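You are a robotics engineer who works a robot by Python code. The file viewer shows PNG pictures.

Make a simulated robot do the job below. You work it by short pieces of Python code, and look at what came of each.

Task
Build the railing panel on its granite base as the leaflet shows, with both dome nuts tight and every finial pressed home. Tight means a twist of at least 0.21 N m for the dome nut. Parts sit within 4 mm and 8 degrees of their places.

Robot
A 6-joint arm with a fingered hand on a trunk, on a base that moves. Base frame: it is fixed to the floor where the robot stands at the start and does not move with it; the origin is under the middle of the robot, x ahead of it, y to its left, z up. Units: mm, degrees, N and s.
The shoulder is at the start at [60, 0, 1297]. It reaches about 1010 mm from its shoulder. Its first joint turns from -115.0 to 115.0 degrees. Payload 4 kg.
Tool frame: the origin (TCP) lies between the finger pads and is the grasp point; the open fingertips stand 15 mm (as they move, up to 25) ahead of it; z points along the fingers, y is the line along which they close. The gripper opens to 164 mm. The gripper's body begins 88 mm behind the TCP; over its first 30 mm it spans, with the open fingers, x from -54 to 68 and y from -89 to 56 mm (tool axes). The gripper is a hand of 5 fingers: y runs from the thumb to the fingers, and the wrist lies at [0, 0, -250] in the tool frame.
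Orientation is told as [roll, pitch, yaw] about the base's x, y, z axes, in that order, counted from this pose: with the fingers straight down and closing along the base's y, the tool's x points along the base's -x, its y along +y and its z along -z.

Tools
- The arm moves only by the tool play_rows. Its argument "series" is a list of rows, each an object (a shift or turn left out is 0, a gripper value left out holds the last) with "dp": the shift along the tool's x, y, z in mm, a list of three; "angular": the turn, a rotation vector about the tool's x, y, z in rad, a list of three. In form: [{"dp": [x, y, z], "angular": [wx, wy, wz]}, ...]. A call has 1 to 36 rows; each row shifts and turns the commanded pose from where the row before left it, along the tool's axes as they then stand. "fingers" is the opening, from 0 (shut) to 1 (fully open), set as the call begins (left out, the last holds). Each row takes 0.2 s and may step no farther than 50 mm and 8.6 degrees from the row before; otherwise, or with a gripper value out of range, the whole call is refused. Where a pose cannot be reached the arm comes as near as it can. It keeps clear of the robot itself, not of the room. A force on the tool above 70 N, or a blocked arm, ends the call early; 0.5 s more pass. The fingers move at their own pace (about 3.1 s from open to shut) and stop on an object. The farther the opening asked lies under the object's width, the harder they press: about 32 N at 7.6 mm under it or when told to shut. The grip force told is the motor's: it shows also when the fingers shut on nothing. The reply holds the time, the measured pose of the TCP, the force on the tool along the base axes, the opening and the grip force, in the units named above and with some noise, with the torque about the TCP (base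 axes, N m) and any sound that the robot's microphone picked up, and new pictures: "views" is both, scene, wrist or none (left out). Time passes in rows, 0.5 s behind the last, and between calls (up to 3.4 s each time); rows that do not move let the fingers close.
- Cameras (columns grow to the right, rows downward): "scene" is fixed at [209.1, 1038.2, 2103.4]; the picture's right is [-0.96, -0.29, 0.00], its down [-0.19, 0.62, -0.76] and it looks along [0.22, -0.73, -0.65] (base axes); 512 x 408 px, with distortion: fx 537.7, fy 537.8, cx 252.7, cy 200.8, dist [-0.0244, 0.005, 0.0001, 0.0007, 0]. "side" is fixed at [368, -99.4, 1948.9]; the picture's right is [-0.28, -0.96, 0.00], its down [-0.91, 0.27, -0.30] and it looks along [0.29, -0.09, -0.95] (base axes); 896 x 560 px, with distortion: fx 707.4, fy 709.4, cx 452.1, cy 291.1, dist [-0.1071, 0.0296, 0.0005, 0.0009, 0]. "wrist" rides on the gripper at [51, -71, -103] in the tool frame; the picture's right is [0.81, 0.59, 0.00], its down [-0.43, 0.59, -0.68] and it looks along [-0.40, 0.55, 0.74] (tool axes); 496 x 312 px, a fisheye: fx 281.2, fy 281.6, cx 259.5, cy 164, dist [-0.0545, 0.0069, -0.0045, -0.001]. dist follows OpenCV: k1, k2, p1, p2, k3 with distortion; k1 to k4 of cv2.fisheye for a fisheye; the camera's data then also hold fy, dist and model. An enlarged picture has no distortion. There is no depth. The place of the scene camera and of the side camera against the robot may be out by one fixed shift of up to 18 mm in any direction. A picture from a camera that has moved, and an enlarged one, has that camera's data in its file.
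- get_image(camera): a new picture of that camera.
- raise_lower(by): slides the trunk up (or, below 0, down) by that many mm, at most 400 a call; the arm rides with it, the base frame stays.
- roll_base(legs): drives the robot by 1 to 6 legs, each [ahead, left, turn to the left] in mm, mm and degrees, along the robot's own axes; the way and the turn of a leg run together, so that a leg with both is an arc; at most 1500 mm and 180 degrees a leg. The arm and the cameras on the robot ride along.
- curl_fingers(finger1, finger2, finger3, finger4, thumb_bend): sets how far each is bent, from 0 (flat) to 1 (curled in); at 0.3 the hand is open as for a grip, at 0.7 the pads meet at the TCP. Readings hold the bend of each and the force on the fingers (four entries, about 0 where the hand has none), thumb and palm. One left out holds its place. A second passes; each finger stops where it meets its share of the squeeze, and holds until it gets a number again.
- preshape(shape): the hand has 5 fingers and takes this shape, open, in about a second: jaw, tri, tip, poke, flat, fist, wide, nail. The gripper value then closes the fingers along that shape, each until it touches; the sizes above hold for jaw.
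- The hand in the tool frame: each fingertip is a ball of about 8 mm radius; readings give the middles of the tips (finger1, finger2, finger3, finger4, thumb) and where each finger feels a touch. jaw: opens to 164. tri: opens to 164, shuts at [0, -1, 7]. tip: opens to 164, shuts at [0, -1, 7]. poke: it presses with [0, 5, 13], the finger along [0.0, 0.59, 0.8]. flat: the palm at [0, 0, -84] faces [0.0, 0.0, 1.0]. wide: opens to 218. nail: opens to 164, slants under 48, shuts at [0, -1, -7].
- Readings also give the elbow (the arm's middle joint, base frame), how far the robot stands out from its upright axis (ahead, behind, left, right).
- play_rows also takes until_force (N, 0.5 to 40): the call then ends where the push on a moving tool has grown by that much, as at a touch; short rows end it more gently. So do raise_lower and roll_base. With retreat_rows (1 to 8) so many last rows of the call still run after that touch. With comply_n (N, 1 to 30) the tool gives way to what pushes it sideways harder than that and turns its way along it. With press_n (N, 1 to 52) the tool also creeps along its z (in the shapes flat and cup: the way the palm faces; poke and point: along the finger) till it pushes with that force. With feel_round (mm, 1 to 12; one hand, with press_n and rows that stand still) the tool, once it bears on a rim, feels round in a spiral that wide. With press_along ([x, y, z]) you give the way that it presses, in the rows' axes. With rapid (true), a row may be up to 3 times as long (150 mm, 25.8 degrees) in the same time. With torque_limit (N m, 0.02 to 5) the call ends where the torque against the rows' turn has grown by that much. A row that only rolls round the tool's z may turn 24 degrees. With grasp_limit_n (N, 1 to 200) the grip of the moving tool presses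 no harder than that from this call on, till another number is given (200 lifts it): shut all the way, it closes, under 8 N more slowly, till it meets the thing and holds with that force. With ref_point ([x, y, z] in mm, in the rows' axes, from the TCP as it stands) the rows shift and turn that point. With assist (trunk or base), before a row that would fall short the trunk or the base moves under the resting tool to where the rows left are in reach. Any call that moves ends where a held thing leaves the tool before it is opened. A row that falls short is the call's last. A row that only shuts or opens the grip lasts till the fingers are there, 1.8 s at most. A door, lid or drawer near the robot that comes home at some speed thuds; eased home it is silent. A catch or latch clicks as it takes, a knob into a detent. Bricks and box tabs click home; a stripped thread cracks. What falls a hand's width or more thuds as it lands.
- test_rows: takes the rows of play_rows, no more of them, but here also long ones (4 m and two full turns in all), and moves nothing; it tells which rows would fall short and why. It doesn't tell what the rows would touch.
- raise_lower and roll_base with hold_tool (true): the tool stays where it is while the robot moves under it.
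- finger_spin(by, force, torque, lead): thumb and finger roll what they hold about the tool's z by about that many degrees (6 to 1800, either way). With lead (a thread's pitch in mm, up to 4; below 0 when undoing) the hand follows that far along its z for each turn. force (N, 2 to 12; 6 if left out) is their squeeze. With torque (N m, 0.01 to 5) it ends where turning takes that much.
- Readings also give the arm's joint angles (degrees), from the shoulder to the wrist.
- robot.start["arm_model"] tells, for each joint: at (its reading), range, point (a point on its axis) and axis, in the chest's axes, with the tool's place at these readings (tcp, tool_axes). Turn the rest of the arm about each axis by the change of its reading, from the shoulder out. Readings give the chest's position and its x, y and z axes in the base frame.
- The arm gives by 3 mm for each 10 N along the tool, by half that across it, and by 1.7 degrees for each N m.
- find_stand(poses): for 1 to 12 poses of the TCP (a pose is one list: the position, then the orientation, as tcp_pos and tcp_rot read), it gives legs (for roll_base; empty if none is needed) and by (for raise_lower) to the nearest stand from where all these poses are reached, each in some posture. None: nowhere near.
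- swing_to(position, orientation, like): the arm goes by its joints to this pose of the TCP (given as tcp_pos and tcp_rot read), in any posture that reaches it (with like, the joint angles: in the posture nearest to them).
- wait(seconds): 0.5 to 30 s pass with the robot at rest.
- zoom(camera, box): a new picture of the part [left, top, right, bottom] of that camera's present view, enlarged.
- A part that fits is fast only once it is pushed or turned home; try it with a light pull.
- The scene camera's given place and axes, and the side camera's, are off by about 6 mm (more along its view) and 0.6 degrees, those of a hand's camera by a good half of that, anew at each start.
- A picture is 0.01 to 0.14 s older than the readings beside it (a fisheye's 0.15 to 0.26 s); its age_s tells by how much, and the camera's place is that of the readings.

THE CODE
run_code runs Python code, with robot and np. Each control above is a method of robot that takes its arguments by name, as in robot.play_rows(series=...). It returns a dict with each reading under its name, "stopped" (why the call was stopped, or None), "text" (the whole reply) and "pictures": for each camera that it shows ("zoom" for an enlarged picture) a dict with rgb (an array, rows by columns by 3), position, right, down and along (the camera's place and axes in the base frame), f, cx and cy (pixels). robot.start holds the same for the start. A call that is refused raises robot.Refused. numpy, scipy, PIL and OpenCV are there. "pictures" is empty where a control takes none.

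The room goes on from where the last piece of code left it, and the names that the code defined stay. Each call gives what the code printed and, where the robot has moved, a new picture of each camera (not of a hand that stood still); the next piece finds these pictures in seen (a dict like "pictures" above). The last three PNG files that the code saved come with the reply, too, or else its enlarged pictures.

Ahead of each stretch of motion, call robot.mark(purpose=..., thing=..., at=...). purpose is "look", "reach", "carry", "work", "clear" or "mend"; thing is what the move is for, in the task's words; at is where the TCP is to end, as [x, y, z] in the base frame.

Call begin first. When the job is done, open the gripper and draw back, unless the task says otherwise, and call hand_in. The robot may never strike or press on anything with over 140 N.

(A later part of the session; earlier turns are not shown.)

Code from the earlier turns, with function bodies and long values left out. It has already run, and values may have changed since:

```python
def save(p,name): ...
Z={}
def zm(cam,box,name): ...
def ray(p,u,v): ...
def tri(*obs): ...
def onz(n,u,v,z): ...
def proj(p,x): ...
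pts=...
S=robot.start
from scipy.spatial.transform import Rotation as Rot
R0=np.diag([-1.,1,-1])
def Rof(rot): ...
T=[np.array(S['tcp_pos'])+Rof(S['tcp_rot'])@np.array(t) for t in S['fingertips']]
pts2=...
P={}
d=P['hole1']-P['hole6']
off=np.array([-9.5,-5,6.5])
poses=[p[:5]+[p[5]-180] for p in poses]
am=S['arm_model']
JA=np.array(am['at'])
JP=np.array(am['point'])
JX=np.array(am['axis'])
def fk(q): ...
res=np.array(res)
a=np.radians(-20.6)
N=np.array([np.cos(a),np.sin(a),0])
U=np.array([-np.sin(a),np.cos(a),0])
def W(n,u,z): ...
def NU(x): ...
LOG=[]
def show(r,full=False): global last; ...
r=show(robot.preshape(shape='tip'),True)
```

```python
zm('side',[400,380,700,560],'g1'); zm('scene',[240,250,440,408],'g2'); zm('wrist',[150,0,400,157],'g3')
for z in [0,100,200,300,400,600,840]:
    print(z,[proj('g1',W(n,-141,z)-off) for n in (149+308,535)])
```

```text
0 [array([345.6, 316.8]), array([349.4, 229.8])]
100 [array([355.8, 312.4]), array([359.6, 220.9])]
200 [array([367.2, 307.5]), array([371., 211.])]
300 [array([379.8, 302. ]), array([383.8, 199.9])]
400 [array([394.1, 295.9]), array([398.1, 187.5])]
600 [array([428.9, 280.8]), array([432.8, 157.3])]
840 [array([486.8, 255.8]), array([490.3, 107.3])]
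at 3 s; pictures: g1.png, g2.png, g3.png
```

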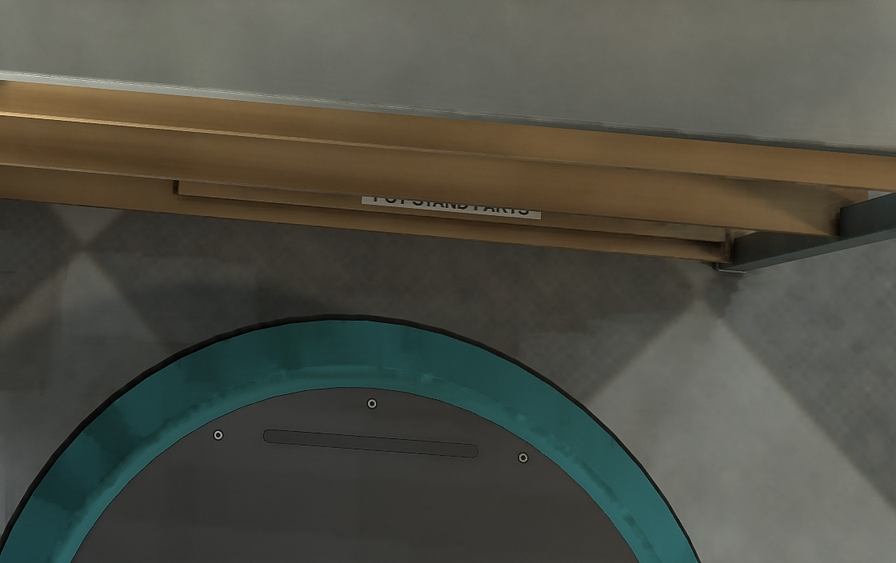

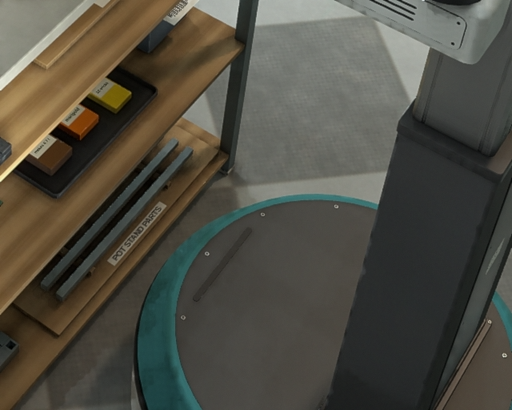

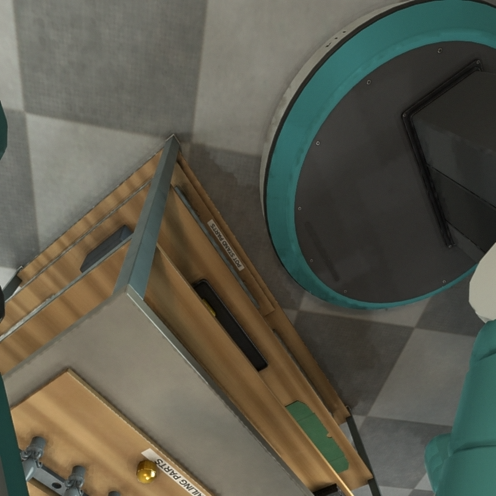

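```python
r=show(robot.roll_base(legs=[[54,0,0]]),True)
print(NU(r['chest position']))
zm('side',[400,380,700,560],'g1')
```

```text
time_s: 4.4
tcp_pos: [225.8, -662.7, 1157.9]
tcp_rot: [0.0, 0.1, -20.5]
wrist_force: [-0.4, -0.1, 0.2]
moment: [-0.04, -0.01, -0.02]
width: 163.8
finger_force: 0.2
shape: tip
bend: [0.0, 0.3, 0.3, 0.0, 0.3]
finger forces: [0.0, 0.1, 0.1, 0.1, 0.1, 0.0]
fingertips: [[112.2, -37.5, -10.8], [53.7, 72.6, 6.7], [-53.9, 72.6, 7.5], [-112.5, -36.8, -10.8], [-1.0, -89.7, 6.1]]
joint angles: [65.5, 10.9, 0.0, 119.0, 0.0, 50.2, -155.5]
elbow: [202.8, -329.1, 1637.0]
trunk travel left (down, up): [-825.0, 165.0]
robot x, y, heading: [137.1, -201.2, -20.7]
stands out: [369.0, 337.0, 313.0, 500.0]
chest position: [139.6, -204.4, 1296.6]
chest axes: [[0.9368, -0.3498, -0.0007], [0.3498, 0.9368, 0.0005], [0.0005, -0.0007, 1.0]]
[ 202.6 -142.2 1296.6]
at 4 s; pictures: scene, wrist, side, g1.png
```

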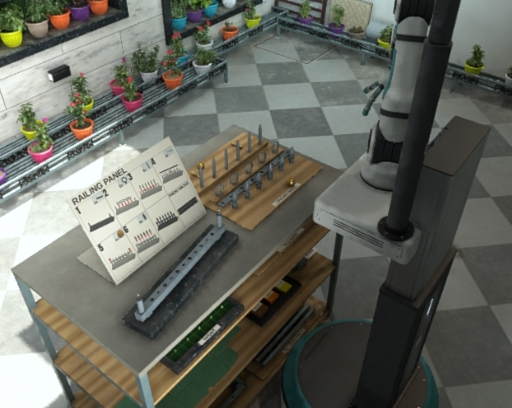

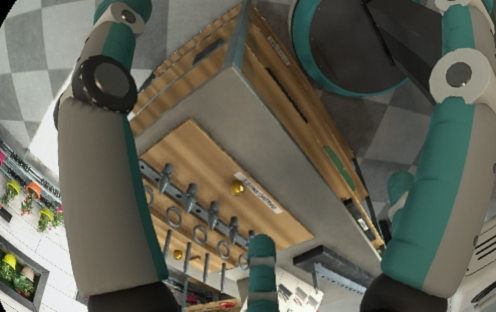

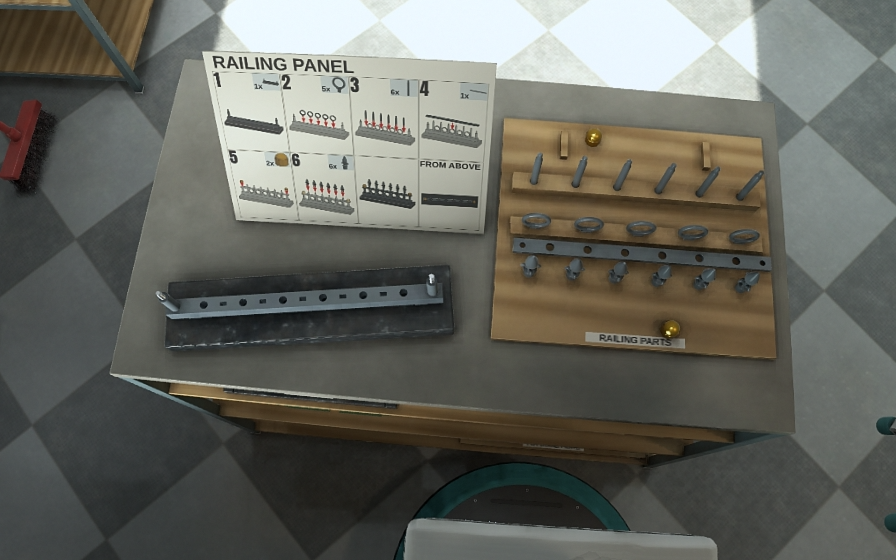

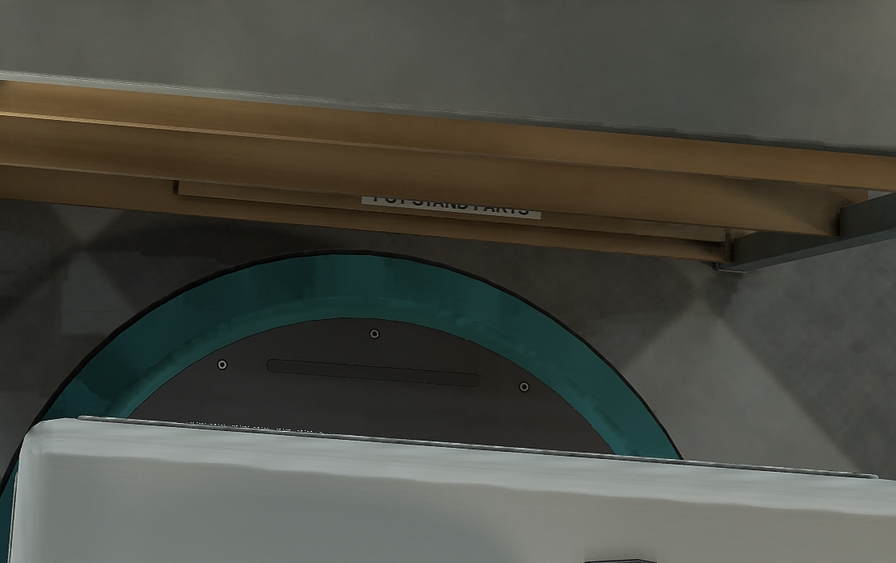

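```python
def Ryaw(y): return Rof([0,0,y])
CMD={'p':np.array(last['tcp_pos'],float),'R':Rof(last['tcp_rot'])}
w=seen['wrist']; 
def camtool(w,r): return Rof(r['tcp_rot']).T@(w['position']-np.array(r['tcp_pos']))
print(camtool(w,last), camtool(S['pictures']['wrist'],S))
def rows_for(poses,p=None,R=None):
    p=CMD['p'].copy() if p is None else p; R=CMD['R'].copy() if R is None else R
    rows=[]
    for q,Q in poses:
        rows.append({'dp':[float(v) for v in R.T@(q-p)],'angular':[float(v) for v in Rot.from_matrix(R.T@Q).as_rotvec()]}); p,R=q,Q
    return rows
def path(way,Rend=None,vmax=42,amax=14,blend=25,rot_span=(0,1),wmax=7.5,vend=None):
    """rounded polyline from the commanded pose through way (world points), eased at both ends"""
    pts=[CMD['p'].copy()]+[np.array(w,float) for w in way]
    dense=[pts[0]]
    for i in range(1,len(pts)):
        if i<len(pts)-1:
            a,b,c=pts[i-1],pts[i],pts[i+1]; la,lc=np.linalg.norm(b-a),np.linalg.norm(c-b)
            bl=blend[i-1] if isinstance(blend,(list,tuple)) else blend
            d=min(bl,la*(.5 if i>1 else .9),lc*(.5 if i<len(pts)-2 else .9)); s=b+(a-b)/la*d; e=b+(c-b)/lc*d
            for t in np.linspace(0,1,15): dense.append((1-t)**2*s+2*t*(1-t)*b+t*t*e)
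        else: dense.append(pts[i])
    dense=np.array(dense); s=np.r_[0,np.cumsum(np.linalg.norm(np.diff(dense,axis=0),axis=1))]; L=s[-1]
    Rend=CMD['R'] if Rend is None else Rend
    rv=Rot.from_matrix(CMD['R'].T@Rend).as_rotvec(); ang=np.degrees(np.linalg.norm(rv))
    for n in range(1,37):
        k=np.arange(n); v=np.minimum(np.minimum(amax*(k+.7),(amax if vend is None else vend)*(n-k-.3)),vmax)
        if v.sum()<L: continue
        f=np.cumsum(v)/v.sum()
        g=np.clip((f-rot_span[0])/(rot_span[1]-rot_span[0]),0,1)
        if np.max(np.diff(np.r_[0,g]))*ang<=wmax: break
    else: raise ValueError('too long')
    return [(np.array([np.interp(fi*L,s,dense[:,j]) for j in range(3)]),CMD['R']@Rot.from_rotvec(rv*gi).as_matrix()) for fi,gi in zip(f,g)]
def play(poses,still=0,**kw):
    rows=rows_for(poses)+[{'dp':[0,0,0]}]*still
    r=robot.play_rows(series=rows,**kw)
    if r['stopped'] is None and not any(k in kw for k in ('press_n','comply_n')):
        if poses: CMD['p'],CMD['R']=poses[-1][0].copy(),poses[-1][1].copy()
    else:
        CMD['p']=np.array(r['tcp_pos'],float)
        if poses and r['stopped'] is None: CMD['R']=poses[-1][1].copy()
    show(r); print('    cmd',NU(CMD['p']),'meas-cmd',NU(np.array(r['tcp_pos'])-CMD['p']))
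    return r
def mark(purpose,thing,x): robot.mark(purpose=purpose,thing=thing,at=[round(float(v),1) for v in x])
YT=-110.6; YB=-102.75
ps=path([W(760,-170,1080),W(836,-76,985)],Ryaw(YT),blend=120)
print(len(ps)); print(robot.test_rows(series=rows_for(ps))['text'])
r=play(ps,fingers=0.2,views='both'); print(r['fingertips'],r['joint angles'],camtool(r['pictures']['wrist'],r))
```

```text
[  53.4  -70.8 -101.8] [  53.2  -69.6 -104.2]
18
every row is in reach
fingertips at the last pose, as now bent (base frame): [[760.0, -246.0, 996.0], [842.0, -341.0, 978.0], [805.0, -440.0, 978.0], [681.0, -457.0, 996.0], [671.0, -333.0, 978.0]]
t 8.9 stop None | nuz [833.4 -75.6 985.1] rot [0.2, 0.0, -110.3] F [ 0.4 -0.1  0.3] M [0.01, -0.02, 0.01] w 33.4 grip 0.0 [0.1, 0.1, 0.1, 0.0, 0.0, 0.0]
    ["joints allow a turn about the tool's z of: [160.0, -180.0]"]
    cmd [836. -76. 985.] meas-cmd [-2.6  0.4  0.1]
[[112.2, -37.5, -10.8], [13.3, 19.6, 7.2], [-13.9, 19.6, 6.1], [-111.0, -36.1, -8.6], [0.5, -25.3, 5.4]] [-6.4, 45.6, 0.0, 93.4, 0.0, 40.7, 6.2] [  53.2  -70.4 -104.4]
at 9 s; pictures: scene, wrist, side
```

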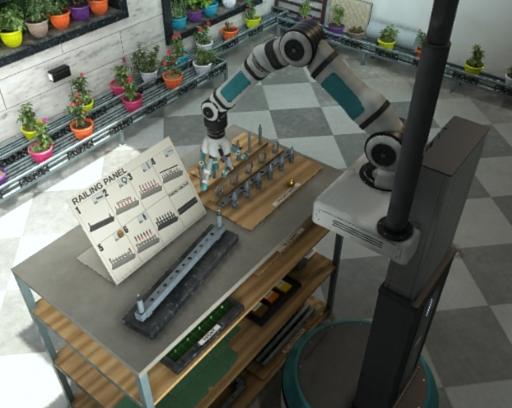

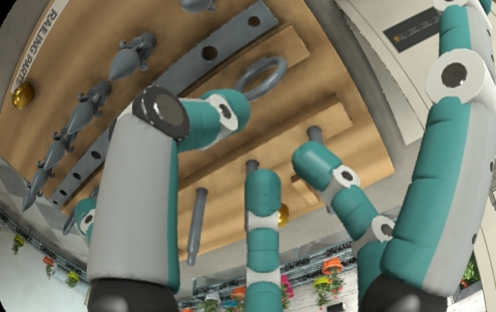

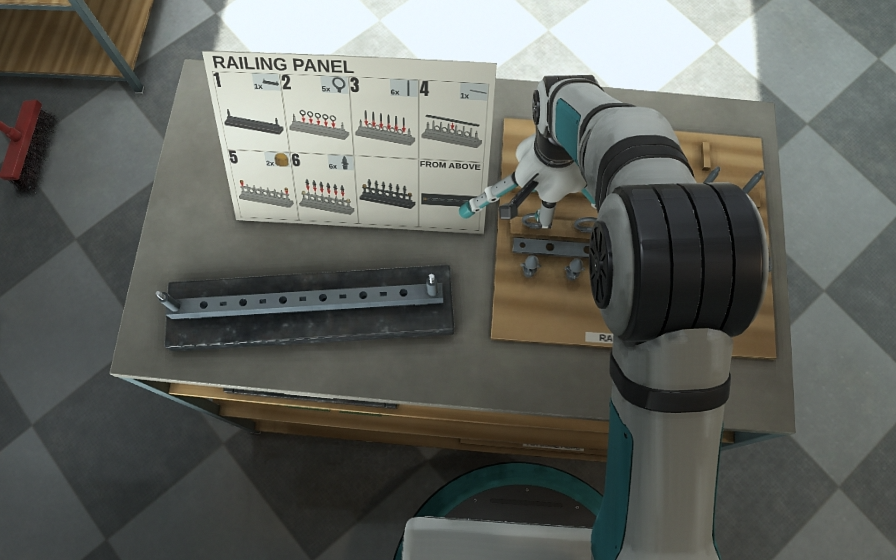

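```python
np.set_printoptions(precision=2,suppress=True,linewidth=160)
zm('wrist',[180,0,340,100],'w1'); zm('wrist',[190,80,370,230],'w2'); zm('scene',[175,125,260,193],'h4')
R1=dict(last)
for k in ['w1','w2']: print({a:b for a,b in Z[k].items() if a!='rgb'})
print({a:b for a,b in seen['wrist'].items() if a!='rgb'})
```

```text
{'position': array([ 705.6, -289.6, 1089.3]), 'right': array([0.83, 0.55, 0.  ]), 'down': array([ 0.41, -0.61,  0.68]), 'along': array([ 0.38, -0.57, -0.73]), 'f': 723.2, 'cx': 246.0, 'cy': 585.7, 'age_s': 0.181}
{'position': array([ 705.6, -289.6, 1089.3]), 'right': array([0.83, 0.55, 0.  ]), 'down': array([ 0.41, -0.61,  0.68]), 'along': array([ 0.38, -0.57, -0.73]), 'f': 710.7, 'cx': 186.5, 'cy': 274.4, 'age_s': 0.181}
{'position': array([ 705.6, -289.6, 1089.3]), 'right': array([0.83, 0.55, 0.  ]), 'down': array([ 0.41, -0.61,  0.68]), 'along': array([ 0.38, -0.57, -0.73]), 'f': 281.2, 'cx': 259.5, 'cy': 164.0, 'fy': 281.6, 'dist': array([-0.05,  0.01, -0.  , -0.  ]), 'model': 'fisheye', 'age_s': 0.181}
at 9 s; pictures: w1.png, w2.png, h4.png
```

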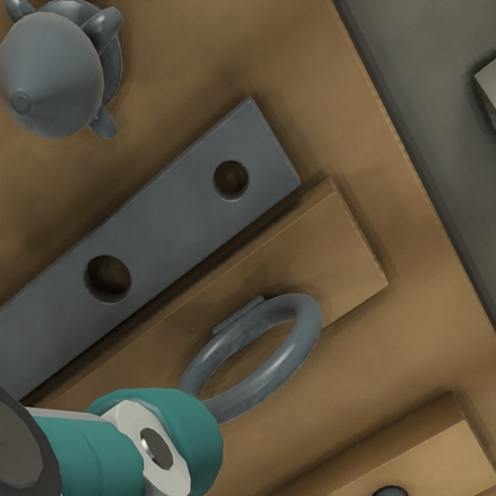

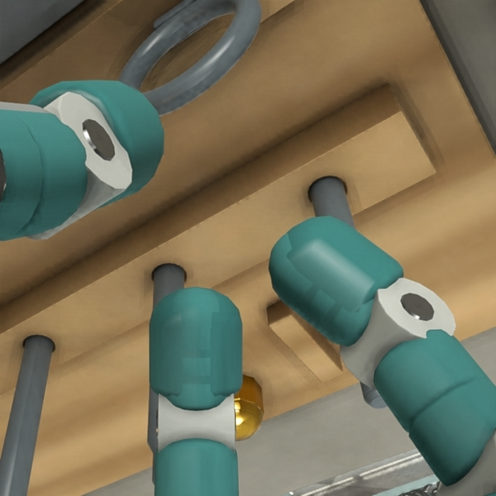

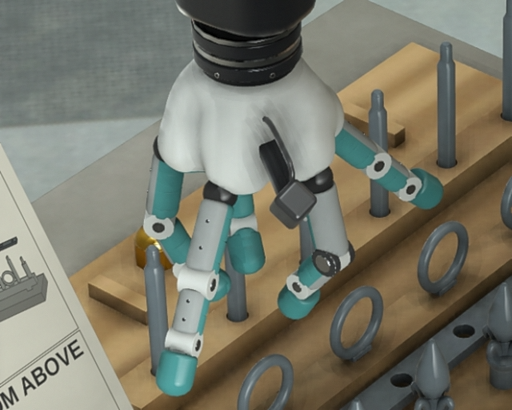

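```python
from scipy.optimize import least_squares
zm('side',[440,160,590,254],'h5'); zm('wrist',[200,100,330,230],'w3'); zm('wrist',[160,60,290,190],'w4')
def camR(p): 
    M=np.array([p['right'],p['down'],p['along']]).T
    u,s,vt=np.linalg.svd(M); return u@vt
for t in R1['fingertips']:
    w_=np.array(R1['tcp_pos'])+Rof(R1['tcp_rot'])@np.array(t); print(proj('w3',w_),proj('w4',w_),proj('h5',w_-off),proj('h4',w_-off))
print(repr(Z['w1']['right']), Z['w1']['right'][0], Z['w1']['position'][0])
for k in ['rail end L','fin1 tip','ringblock corner']: print(k,proj('w1',P[k]+off))
print(proj('w2',P['pick1 hole']+off))
```

```text
[1312.26 -881.52] [1414.72 -666.89] [163.47 319.69] [183.49 377.8 ]
[369.72 208.63] [520.38 367.53] [561.1  166.66] [223.69 279.39]
[217.23 292.27] [375.68 446.89] [667.97 171.28] [253.98 255.61]
[-520.25  417.75] [-324.09  565.96] [1062.24  373.72] [430.97 192.3 ]
[95.55 41.25] [260.22 208.71] [606.8  328.38] [297.28 295.05]
array([0.83, 0.55, 0.  ]) 0.832 705.6
rail end L [233.68 176.9 ]
fin1 tip [ 32.08 100.13]
ringblock corner [330.46 183.79]
[324.   179.88]
at 9 s; pictures: h5.png, w3.png, w4.png
```

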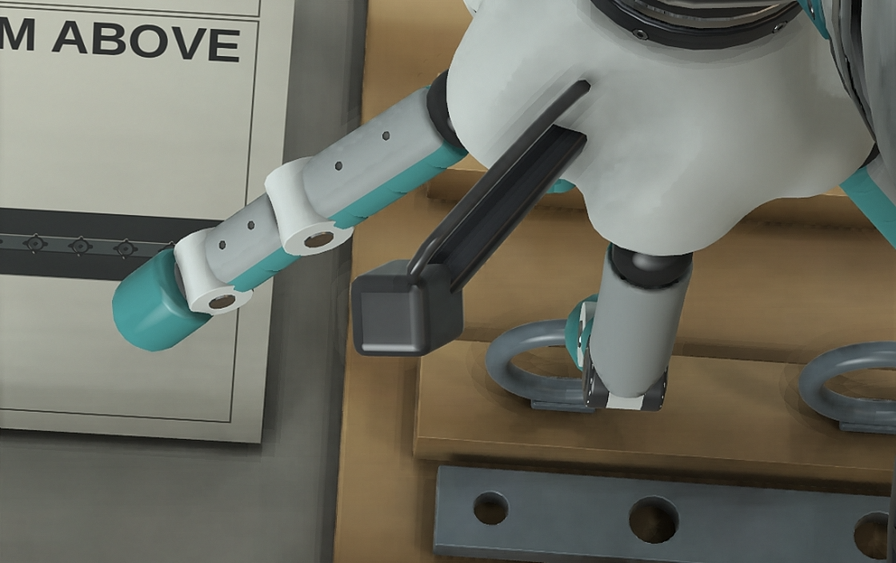

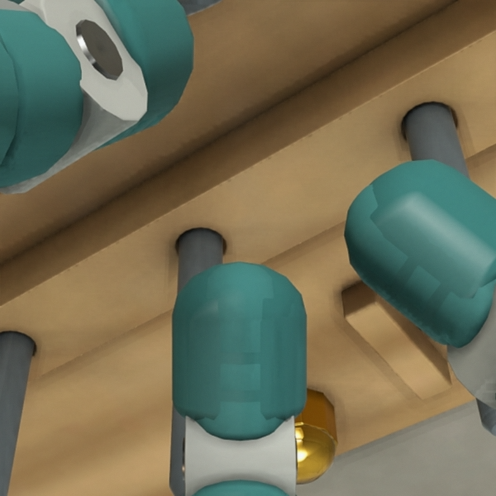

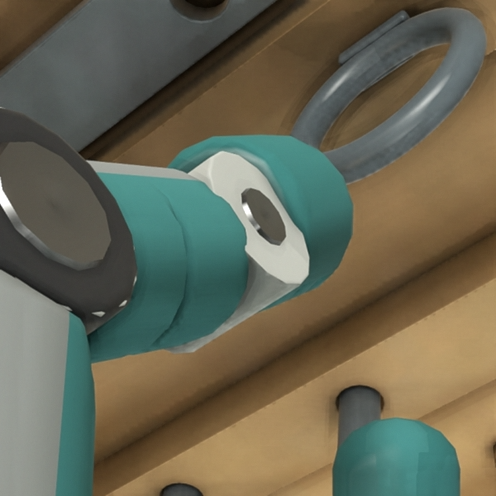

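```python
OBS={k:list(v) for k,v in pts.items() if k not in('granite corner','tray corner','ring1 c','ring5 c')}
OBS['rail end L'].append(('w1',231,180)); OBS['fin1 tip'].append(('w1',20,103)); OBS['ringblock corner'].append(('w1',333,191))
OBS['pick1 hole'].append(('w2',328,190))
OBS['pick2 hole']=[('t3',416,416),('w2',169,276),('s3',116,104)]
OBS['pick3 hole']=[('t3',662,433),('w2',38,346),('s3',189,52)]
OBS['rail h1']=[('t1',296,253),('w1',107,279)]
OBS['rail cNL']=[('t1',78,278),('w1',251,97),('s3',166,280)]
OBS['rail cFL']=[('t1',82,200),('w1',300,181),('s3',136,263)]
OBS['rb FL']=[('t1',65,72),('w1',388,286),('s3',84,237)]
OBS['pb NL']=[('t3',45,436),('w2',399,109)]
OBS['pb FL']=[('t3',51,344),('w2',437,171)]
OBS['rail h4']=[('t2',160,245),('s4',193,314)]
OBS['rail h3']=[('t1',744,285),('s4',133,361)]
LEVEL=[['hole1','hole4','hole5','hole6','slot5'],['studL top','studR top'],['rail end L','rail end R','rail h1','rail h3','rail h4','rail cNL','rail cFL'],['pick1 hole','pick2 hole','pick3 hole','pick6 hole','pb NL','pb FL'],['fin1 tip','fin6 tip'],['ringblock corner','rb FL']]
def kind(n):
    p=Z[n]['position']
    return 'side' if abs(p[2]-1948.9)<.01 else 'scene' if abs(p[2]-2103.4)<.01 else 'wrist'
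KN=[] # known world points: (world, image, u, v, sigma mm)
Tw=[np.array(R1['tcp_pos'])+Rof(R1['tcp_rot'])@np.array(t) for t in R1['fingertips']]
KN+=[(Tw[2],'w3',240,318,1.0),(Tw[1],'w3',402,222,1.2),(Tw[4],'w4',278,212,1.5),(Tw[0],'h5',152,312,1.5),(Tw[0],'h4',176,378,1.5),(Tw[4],'h4',295,302,1.5),(Tw[2],'h4',247,256,1.5),(Tw[3],'h4',427,191,1.5)]
KN+=[(T[2],'h1',145,338,2),(T[3],'h1',455,98,2)]+[(T[i],'h2',*uv,2) for i,uv in enumerate([(397,262),(321,351),(131,317),(103,213),(260,182)])]
CAL={'side':np.zeros(6),'scene':np.zeros(6),'wrist':np.zeros(6),'shift':np.zeros(3)}
def campose(p,k,cal=None):
    cal=CAL if cal is None else cal
    R=camR(p); c=cal[k]; o=np.array(p['position'])+R@c[:3]+(cal['shift'] if k!='wrist' else 0)
    return o,R@Rot.from_rotvec(np.radians(c[3:])).as_matrix()
def cproj(n,x,cal=None):
    p=Z[n]; o,R=campose(p,kind(n),cal); q=(np.array(x)-o)@R
    return np.stack([p['cx']+p['f']*q[...,0]/q[...,2],p['cy']+p['f']*q[...,1]/q[...,2]],-1),q[...,2]/p['f']
def cray(n,u,v):
    p=Z[n]; o,R=campose(p,kind(n)); d=R@np.array([(u-p['cx'])/p['f'],(v-p['cy'])/p['f'],1]); return o,d/np.linalg.norm(d)
def conz(n,u,v,z):
    o,d=cray(n,u,v); return o+d*(z-o[2])/d[2]
def ba(verbose=True):
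    global CAL,X
    names=list(OBS); x0=np.r_[np.zeros(21),np.concatenate([tri(*OBS[k])[0]+off for k in names])]
    def unpack(x): return {'side':x[:6],'scene':x[6:12],'wrist':x[12:18],'shift':x[18:21]},dict(zip(names,x[21:].reshape(-1,3)))
    def f(x):
        cal,Xs=unpack(x); r=[]
        for k,s,a in (('side',1,.4),('scene',1,.4),('wrist',.55,.22)): r+=list(cal[k][:3]/(s*np.array([3,3,6])))+list(cal[k][3:]/a)
        r+=list(cal['shift']/10)
        for k in names:
            for n,u,v in OBS[k]:
                uv,mm=cproj(n,Xs[k],cal); r+=list((uv-[u,v])*mm/np.hypot(mm*1.0,.25))
        for w_,n,u,v,s in KN:
            uv,mm=cproj(n,w_,cal); r+=list((uv-[u,v])*mm/s)
        for g in LEVEL:
            z=np.array([Xs[k][2] for k in g]); r+=list((z-z.mean())/.1)
        for fn in EXTRA: r+=list(fn(Xs,cal))
        return np.array(r)
    s=least_squares(f,x0,loss='soft_l1',f_scale=1.5); CAL,X=unpack(s.x)
    if verbose:
        print(s.cost,CAL); sd=np.sqrt(np.diag(np.linalg.inv(s.jac.T@s.jac)))
        for i,k in enumerate(names): print(k,NU(X[k]),sd[21+3*i:24+3*i],[np.round(cproj(n,X[k])[0]-[u,v],1).tolist() for n,u,v in OBS[k]])
        print([np.round((cproj(n,w_)[0]-[u,v])*cproj(n,w_)[1],1).tolist() for w_,n,u,v,s in KN])
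EXTRA=[]
ba()
```

```text
24.610156378807815 {'side': array([ 0.04,  0.52, -2.38,  0.06,  0.06,  0.06]), 'scene': array([ 0.18,  0.05,  4.44,  0.25,  0.11, -0.02]), 'wrist': array([-2.87, -2.61,  6.01,  0.26, -0.01,  0.14]), 'shift': array([-7.53, -7.4 , -3.26])}
studR top [697.97  78.89 983.26] [1.04 1.14 1.82] [[0.1, 0.5], [-0.6, -0.3]]
hole6 [691.58 123.4  914.69] [1.06 1.16 1.85] [[0.2, -0.3], [0.2, 0.6]]
slot5 [687.49 154.18 914.68] [1.1  1.15 1.85] [[-0.3, -0.3], [0.6, -0.1]]
hole5 [683.38 184.78 914.68] [1.14 1.16 1.85] [[-0.2, -0.2], [0.4, -0.1]]
hole4 [674.96 246.16 914.68] [1.24 1.18 1.85] [[-0.2, -0.3], [0.5, -0.0]]
hole1 [650.02 430.02 914.68] [1.59 1.36 1.85] [[0.1, 0.1], [-0.3, 0.2]]
studL top [644.18 474.93 983.27] [1.73 1.43 1.83] [[0.1, 0.1], [-0.3, 0.0]]
rail end L [802.46 -59.21 865.28] [1.01 1.39 1.97] [[-0.1, 0.2], [0.1, -0.5], [0.2, -0.0]]
rail end R [ 800.41 -459.64  865.28] [1.16 2.52 1.98] [[-0.1, 0.1], [-0.0, -0.4]]
fin1 tip [758.62 -72.14 931.03] [0.9  1.33 1.89] [[1.0, -0.2], [-0.7, -0.5], [0.2, -1.1]]
fin6 tip [ 757.04 -422.48  931.04] [1.01 2.23 1.89] [[0.2, -0.2], [-0.0, 0.8]]
pick6 tip [ 912.74 -423.59  967.84] [1.37 2.77 2.49] [[-0.0, -0.0], [0.0, 0.0]]
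pick6 hole [ 912.34 -423.36  876.73] [1.31 2.61 2.13] [[-0.1, 0.1], [-0.1, -0.4]]
pick1 hole [913.65 -72.61 876.73] [1.29 1.59 2.12] [[-1.4, 0.2], [0.3, -0.6], [-0.5, 0.8]]
pick1 tip [913.44 -72.46 969.47] [1.28 1.51 2.06] [[-0.0, -0.0], [0.0, 0.0]]
ringblock corner [818.65 -37.88 872.84] [1.07 1.38 2.07] [[1.0, -0.2], [-1.9, 0.3], [-0.3, -0.8]]
pick2 hole [ 913.35 -142.93  876.74] [1.25 1.74 2.12] [[0.1, -0.9], [-0.1, -0.4], [0.5, 0.8]]
pick3 hole [ 912.85 -213.02  876.74] [1.22 1.93 2.12] [[0.5, -0.3], [0.8, -1.3], [0.6, -0.2]]
rail h1 [ 802.09 -104.45  865.29] [1.   1.47 1.97] [[-0.2, 0.3], [0.1, 0.3]]
rail cNL [790.37 -44.13 865.28] [1.   1.37 1.97] [[-1.3, 0.3], [-0.4, 0.7], [0.3, -0.3]]
rail cFL [813.67 -44.41 865.29] [1.04 1.38 1.97] [[-0.5, 0.2], [-0.1, 0.7], [0.3, 0.7]]
rb FL [848.86 -37.77 872.83] [1.13 1.41 2.07] [[0.7, -0.4], [-0.1, -1.3], [-0.8, -0.8]]
pb NL [898.84 -37.88 876.73] [1.32 1.48 2.13] [[0.7, 1.4], [1.6, 0.7]]
pb FL [928.43 -37.86 876.74] [1.38 1.52 2.13] [[-0.7, -0.2], [-0.7, 0.1]]
rail h4 [ 801.42 -290.47  865.28] [1.02 1.94 1.97] [[-0.0, -0.0], [0.0, -0.1]]
rail h3 [ 801.58 -228.52  865.29] [1.   1.77 1.97] [[0.0, -0.1], [0.0, 0.2]]
[[-0.5, -0.2], [-0.7, 1.1], [-0.1, 1.6], [-0.0, 1.1], [0.5, 1.5], [-1.9, -2.3], [0.6, 1.5], [-0.5, 2.4], [-0.3, -1.0], [-0.6, 2.3], [-2.5, 0.1], [0.0, -1.7], [0.6, -0.3], [2.7, 1.8], [-0.3, 0.2]]
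at 9 s; pictures: none, as the robot has not moved
```

```python
def ctri(*obs):
    A=np.zeros((3,3));b=np.zeros(3);rs=[]
    for n,u,v in obs:
        o,d=cray(n,u,v); M=np.eye(3)-np.outer(d,d);A+=M;b+=M@o;rs.append((o,M))
    x=np.linalg.solve(A,b); return x,max(np.linalg.norm(M@(x-o)) for o,M in rs)
x,e=ctri(('t1',216,97),('s3',145,182),('w1',249,358)); print(NU(x),e)
x5,e=ctri(('t2',648,133),('s4',272,166)); print(NU(x5),e)
print('OD',np.linalg.norm(conz('t1',128,95,x[2])-conz('t1',304,100,x[2])),'ID',np.linalg.norm(conz('t1',153,95,x[2])-conz('t1',278,100,x[2])))
YT=-110.75
tgt=W(NU(x)[0]+2,NU(x)[1]-.4,950)
r=play(path([tgt],Ryaw(YT)),views='wrist'); print(camtool(r['pictures']['wrist'],r),NU(r['pictures']['wrist']['position']))
R2=dict(last)
zm('wrist',[180,0,360,150],'w5'); zm('wrist',[205,50,325,170],'w6'); zm('scene',[175,135,260,203],'h6')
print(NU(Z['w5']['position']),NU(Z['w1']['position']))
```

```text
[834.1  -77.3  896.04] 0.850184822872944
[ 832.73 -418.19  896.17] 0.24371817448642477
OD 48.00581556210392 ID 34.09542223314775
t 9.9 stop None | nuz [835.64 -76.48 948.9 ] rot [0.2, -0.2, -110.8] F [-0.19 -0.92  0.5 ] M [0.01, -0.01, 0.01] w 33.4 grip 0.1 [0.0, 0.0, 0.0, 0.1, 0.1, 0.1]
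    ["joints allow a turn about the tool's z of: [160.0, -180.0]"]
    cmd [836.1 -77.7 950. ] meas-cmd [-0.47  1.22 -1.1 ]
[  50.13  -72.84 -104.53] [ 762.61  -25.73 1053.  ]
[ 762.61  -25.73 1053.  ] [ 762.38  -22.82 1089.3 ]
at 10 s; pictures: scene, wrist, side, w5.png, w6.png, h6.png
```

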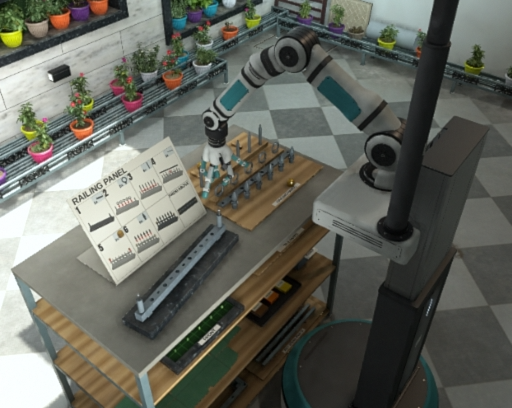

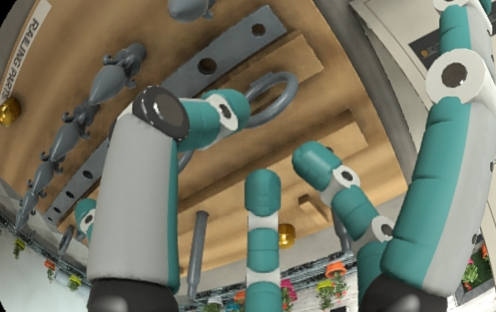

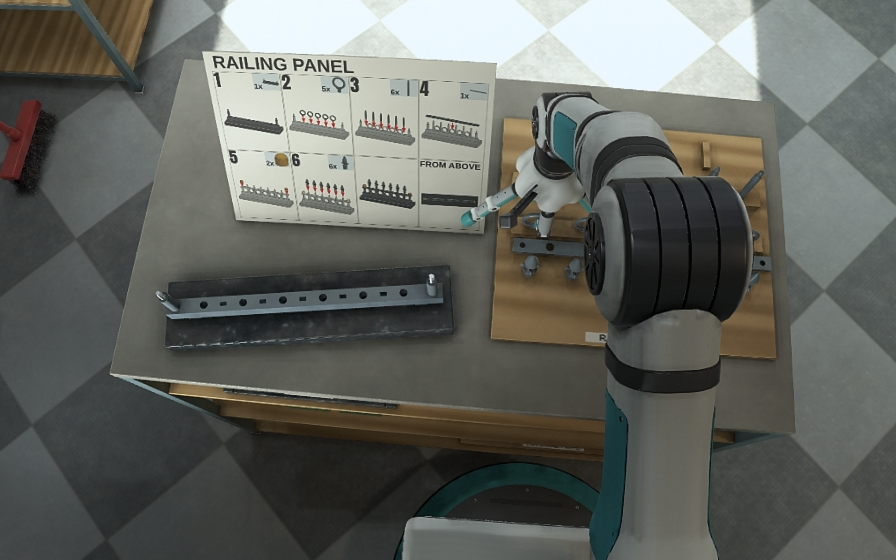

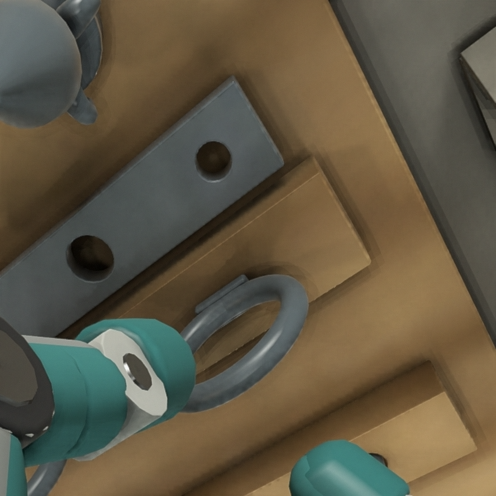

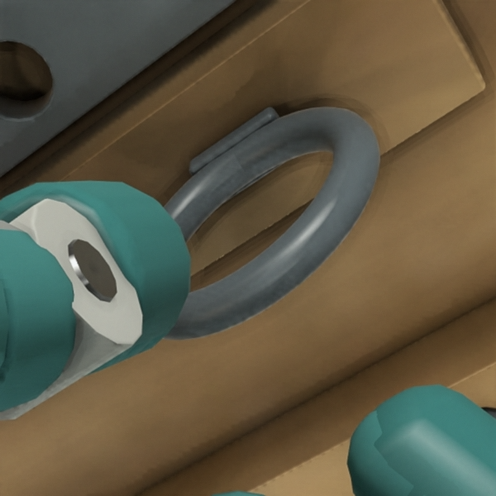

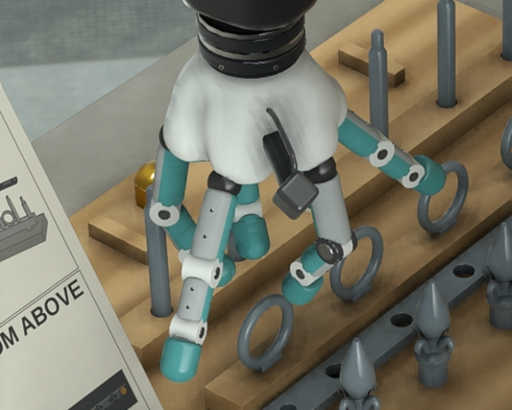

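```python
# constant hand-eye (tool frame) as given, averaged over the frames so far
def Rmean(Rs): return Rot.from_matrix(np.array(Rs)).mean().as_matrix()
HE0_R=Rmean([Rof(r_['tcp_rot']).T@camR(p_) for r_,p_ in ((S,S['pictures']['wrist']),(R1,Z['w1']),(R2,Z['w5']))])
HE0_p=np.array([51.,-71,-103]); print(HE0_R.T)
FR={}; IMF={}
def addframe(fid,r,names):
    c=Z[names[0]]; Rc=camR(c)@HE0_R.T; pc=np.array(c['position'])-Rc@HE0_p
    FR[fid]={'p':(pc+np.array(r['tcp_pos']))/2,'R':Rmean([Rc,Rof(r['tcp_rot'])]),'d':np.zeros(6),'tips':np.array(r['fingertips'])}
    for n in names: IMF[n]=fid
    print(fid,NU(pc),NU(r['tcp_pos']),Rot.from_matrix(Rc@R0.T).as_euler('xyz',degrees=True),r['tcp_rot'])
addframe('f1',R1,['w1','w2','w3','w4']); addframe('f2',R2,['w5','w6'])
def toolpose(fid,cal=None):
    cal=CAL if cal is None else cal; F=FR[fid]; d=cal.get(fid,np.zeros(6))
    return F['p']+d[:3],Rot.from_rotvec(np.radians(d[3:])).as_matrix()@F['R']
def handeye(cal=None):
    cal=CAL if cal is None else cal; c=cal['wrist']
    return HE0_p+HE0_R@c[:3],HE0_R@Rot.from_rotvec(np.radians(c[3:])).as_matrix()
def pose_of(n,cal=None):
    k=kind(n)
    if k!='wrist': return campose(Z[n],k,cal)
    p,R=toolpose(IMF[n],cal); hp,hR=handeye(cal); return p+R@hp,R@hR
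def cproj(n,x,cal=None,pose=None):
    p=Z[n]; o,R=pose_of(n,cal) if pose is None else pose; q=(np.array(x)-o)@R
    return np.stack([p['cx']+p['f']*q[...,0]/q[...,2],p['cy']+p['f']*q[...,1]/q[...,2]],-1),q[...,2]/p['f']
def cray(n,u,v):
    p=Z[n]; o,R=pose_of(n); d=R@np.array([(u-p['cx'])/p['f'],(v-p['cy'])/p['f'],1]); return o,d/np.linalg.norm(d)
for k,uv in {'rail end L':(213,161),'rail h1':(90,258),'rail cNL':(233,76),'rail cFL':(284,161),'ringblock corner':(318,169),'rb FL':(370,259),'pb NL':(443,391),'pb FL':(477,449)}.items(): OBS[k].append(('w5',*uv))
OBS['ring1 c']=[('t1',216,97),('s3',145,182),('h6',266,333)]; OBS['ring5 c']=list(pts['ring5 c']); LEVEL.append(['ring1 c','ring5 c'])
TIPS=[('f1',2,'w3',240,318,1.0),('f1',1,'w3',402,222,1.2),('f1',4,'w4',278,212,1.5),('f1',0,'h5',152,312,1.5),('f1',0,'h4',176,378,1.5),('f1',4,'h4',295,302,1.5),('f1',2,'h4',247,256,1.5),('f1',3,'h4',427,191,1.5),
('f2',0,'h6',179,365,1.5),('f2',4,'h6',299,288,1.5),('f2',2,'h6',251,242,1.5),('f2',3,'h6',430,178,1.5)]
KN=KN[8:]
DIST=[('rail end L','rail end R',400),('studL top','studR top',400),('hole1','hole6',310),('pick1 hole','pick6 hole',350),('rail h1','rail h4',186)]
def ba(verbose=True):
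    global CAL,X
    names=list(OBS); fids=list(FR); nf=21+6*len(fids)
    x0=np.r_[np.zeros(nf),np.concatenate([X[k] if k in X else tri(*OBS[k])[0]+off for k in names])]
    def unpack(x): 
        cal={'side':x[:6],'scene':x[6:12],'wrist':x[12:18],'shift':x[18:21]}
        for i,f_ in enumerate(fids): cal[f_]=x[21+6*i:27+6*i]
        return cal,dict(zip(names,x[nf:].reshape(-1,3)))
    def f(x):
        cal,Xs=unpack(x); r=[]; PC={}
        def pj(n,w):
            if n not in PC: PC[n]=pose_of(n,cal)
            return cproj(n,w,pose=PC[n])
        for k,s,a in (('side',1,.4),('scene',1,.4),('wrist',.6,.22)): r+=list(cal[k][:3]/(s*np.array([3,3,6])))+list(cal[k][3:]/a)
        r+=list(cal['shift']/10)
        for f_ in fids: r+=list(cal[f_][:3]/.55)+list(cal[f_][3:]/.08)
        for k in names:
            for n,u,v in OBS[k]:
                uv,mm=pj(n,Xs[k]); r+=list((uv-[u,v])*mm/np.hypot(mm*.8,.15))
        for w_,n,u,v,s in KN:
            uv,mm=pj(n,w_); r+=list((uv-[u,v])*mm/s)
        for f_,i,n,u,v,s in TIPS:
            p,R=toolpose(f_,cal); uv,mm=pj(n,p+R@FR[f_]['tips'][i]); r+=list((uv-[u,v])*mm/s)
        for g in LEVEL:
            z=np.array([Xs[k][2] for k in g]); r+=list((z-z.mean())/.1)
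        for a,b,d in DIST: r.append((np.linalg.norm(Xs[a]-Xs[b])-d)/.2)
        for fn in EXTRA: r+=list(fn(Xs,cal))
        return np.array(r)
    s=least_squares(f,x0,loss='soft_l1',f_scale=1.5,max_nfev=30); CAL,X=unpack(s.x)
    if verbose:
        print(s.cost,CAL,handeye()[0]); sd=np.sqrt(np.diag(np.linalg.inv(s.jac.T@s.jac)))
        for i,k in enumerate(names): print(k,NU(X[k]),sd[nf+3*i:nf+3+3*i],[np.round(cproj(n,X[k])[0]-[u,v],1).tolist() for n,u,v in OBS[k]])
        for f_,i,n,u,v,s in TIPS:
            p,R=toolpose(f_); uv,mm=cproj(n,p+R@FR[f_]['tips'][i]); print(f_,i,n,(uv-[u,v])*mm,end='; ')
ba()
p,R=toolpose('f2'); print('\nring in tool',R.T@(X['ring1 c']-p), NU(p))
```

```text
[[ 0.81  0.59 -0.  ]
 [-0.43  0.6  -0.68]
 [-0.4   0.55  0.74]]
f1 [834.06 -73.67 986.7 ] [833.39 -75.61 985.1 ] [   0.26   -0.09 -110.35] [0.2, 0.0, -110.3]
f2 [833.61 -77.18 950.23] [835.64 -76.48 948.9 ] [   0.12   -0.09 -110.83] [0.2, -0.2, -110.8]
63.3562978182251 {'side': array([ 1.96,  0.65, -1.33, -0.18,  0.13,  0.1 ]), 'scene': array([ 1.45, -0.81,  2.94,  0.16,  0.24, -0.09]), 'wrist': array([-1.48, -1.33,  3.9 ,  0.31, -0.13,  0.09]), 'shift': array([-2.32, -4.94, -0.15]), 'f1': array([ 0.35, -0.01, -1.25,  0.04, -0.02, -0.05]), 'f2': array([-0.96, -1.42,  0.71, -0.02,  0.03,  0.02])} [ 48.82 -70.52 -99.22]
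studR top [698.73  79.62 982.9 ] [0.88 1.14 1.41] [[0.1, 0.5], [-0.9, -0.1]]
hole6 [692.13 124.02 914.11] [0.94 1.16 1.4 ] [[0.5, -0.3], [0.2, 0.7]]
slot5 [688.05 154.9  914.1 ] [0.97 1.16 1.4 ] [[-0.2, -0.2], [0.5, 0.1]]
hole5 [683.96 185.55 914.1 ] [1.01 1.16 1.4 ] [[-0.2, -0.1], [0.3, 0.0]]
hole4 [675.6  247.02 914.09] [1.1  1.17 1.4 ] [[-0.3, -0.2], [0.5, 0.0]]
hole1 [650.8  431.19 914.09] [1.4  1.19 1.4 ] [[-0.3, 0.1], [-0.1, 0.1]]
studL top [645.24 476.05 982.89] [1.49 1.18 1.41] [[-0.0, 0.1], [-0.0, -0.2]]
rail end L [802.54 -59.01 865.24] [0.87 1.19 1.42] [[0.6, -0.1], [0.4, -1.2], [-0.0, 0.8], [-0.4, -0.8]]
rail end R [ 800.04 -459.24  865.27] [1.16 1.22 1.42] [[-1.5, 0.3], [-0.5, -0.2]]
fin1 tip [758.7  -71.7  931.32] [0.79 1.18 1.52] [[1.3, 0.1], [-0.5, -1.1], [0.6, -1.0]]
fin6 tip [ 756.95 -422.32  931.33] [1.   1.32 1.52] [[0.4, -0.0], [-0.4, 0.6]]
pick6 tip [ 912.74 -423.36  967.91] [1.15 1.58 1.91] [[0.1, 0.0], [-0.1, -0.2]]
pick6 hole [ 911.9  -422.76  876.8 ] [1.2  1.27 1.54] [[-1.6, 0.2], [-0.4, -0.4]]
pick1 hole [913.55 -72.55 876.76] [0.98 1.28 1.54] [[-0.5, -0.1], [1.1, -1.5], [-1.1, 1.0]]
pick1 tip [913.81 -72.01 969.19] [0.89 1.27 1.62] [[-0.2, -0.1], [0.2, -0.1]]
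ringblock corner [818.79 -37.37 872.37] [0.89 1.19 1.52] [[0.5, -0.1], [-1.8, 0.3], [0.2, -1.1], [-0.6, 0.5]]
pick2 hole [ 913.13 -142.59  876.79] [0.98 1.29 1.54] [[0.0, -1.0], [-0.1, -0.6], [1.0, 0.2]]
pick3 hole [ 912.57 -212.69  876.8 ] [1.   1.3  1.54] [[0.3, -0.3], [0.7, -1.4], [0.9, -0.7]]
rail h1 [ 802.12 -104.1   865.25] [0.88 1.2  1.42] [[-0.1, 0.0], [0.5, 0.6], [-1.5, -0.1]]
rail cNL [790.3  -43.68 865.25] [0.87 1.18 1.42] [[-1.5, 0.4], [-0.3, 0.4], [0.6, -0.7], [0.2, 0.2]]
rail cFL [813.73 -43.94 865.26] [0.88 1.19 1.42] [[-0.8, -0.2], [0.3, 0.7], [0.5, 0.2], [-0.8, -0.3]]
rb FL [848.74 -37.33 872.36] [0.93 1.22 1.53] [[0.3, 0.5], [-0.4, -2.5], [-0.3, -0.7], [0.8, 2.4]]
pb NL [898.71 -37.71 876.79] [0.98 1.24 1.54] [[1.3, 1.3], [1.1, 0.7], [0.5, -0.2]]
pb FL [928.25 -37.67 876.8 ] [1.02 1.26 1.54] [[-0.2, -0.4], [-1.1, -0.0], [0.4, -0.3]]
rail h4 [ 801.21 -290.17  865.26] [0.97 1.2  1.42] [[-0.4, 0.1], [-0.1, -0.2]]
rail h3 [ 801.42 -228.25  865.25] [0.93 1.22 1.42] [[0.0, 0.0], [0.0, -0.1]]
ring1 c [835.18 -78.01 893.5 ] [0.91 1.34 1.69] [[1.8, 0.0], [-0.6, 1.3], [-0.8, 1.0]]
ring5 c [ 833.68 -419.55  893.47] [1.11 1.42 1.69] [[0.8, -0.5], [-0.1, 1.7]]
f1 2 w3 [ 0.36 -0.71]; f1 1 w3 [0.06 0.7 ]; f1 4 w4 [0.81 1.17]; f1 0 h5 [-0.55  1.09]; f1 0 h4 [0.07 1.93]; f1 4 h4 [-2.55 -1.82]; f1 2 h4 [0.06 1.83]; f1 3 h4 [-1.15  3.01]; f2 0 h6 [1.97 0.74]; f2 4 h6 [-1.5  -3.06]; f2 2 h6 [1.73 0.41]; f2 3 h6 [-0.03  1.3 ]; 
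ring in tool [ 0.67  0.82 56.78] [834.23 -78.5  950.27]
at 10 s; pictures: none, as the robot has not moved
```

```python
tgt=CMD['p']+CMD['R']@np.array([.5,.6,29.5])
r=play(path([tgt],amax=9))
r=play([],still=5,fingers=0.0,grasp_limit_n=20,views='wrist'); print(r['fingertips'],r['bend'])
R3=dict(last)
zm('wrist',[190,20,370,200],'w7'); zm('scene',[175,135,260,203],'h7'); zm('side',[470,170,620,264],'h8')
```

```text
t 11.0 stop None | nuz [837.93 -76.9  921.3 ] rot [0.3, -0.2, -110.8] F [ 0.6   0.12 -0.7 ] M [-0.02, 0.02, -0.01] w 33.4 grip 0.0 [0.0, 0.1, 0.0, 0.0, 0.0, 0.1]
    ["joints allow a turn about the tool's z of: [160.0, -180.0]"]
    cmd [836.71 -77.2  920.5 ] meas-cmd [1.23 0.3  0.8 ]
t 13.9 stop None | nuz [837.92 -76.58 921.4 ] rot [0.3, -0.2, -110.8] F [-0.09 -0.04 -0.1 ] M [0.02, -0.02, 0.0] w 2.0 grip 20.1 [0.1, 0.1, 0.0, 0.0, 0.2, 0.0]
    ['mean force: [-0.15, 0.2, 0.05]', "joints allow a turn about the tool's z of: [160.0, -180.0]"]
    cmd [836.71 -77.2  920.5 ] meas-cmd [1.22 0.62 0.9 ]
[[101.9, -32.9, -0.8], [5.9, 2.3, 5.3], [-5.6, 2.9, 5.9], [-102.1, -32.6, -2.5], [0.0, -5.5, 2.3]] [0.15, 0.71, 0.71, 0.16, 0.68]
at 14 s; pictures: scene, wrist, side, w7.png, h7.png, h8.png
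```

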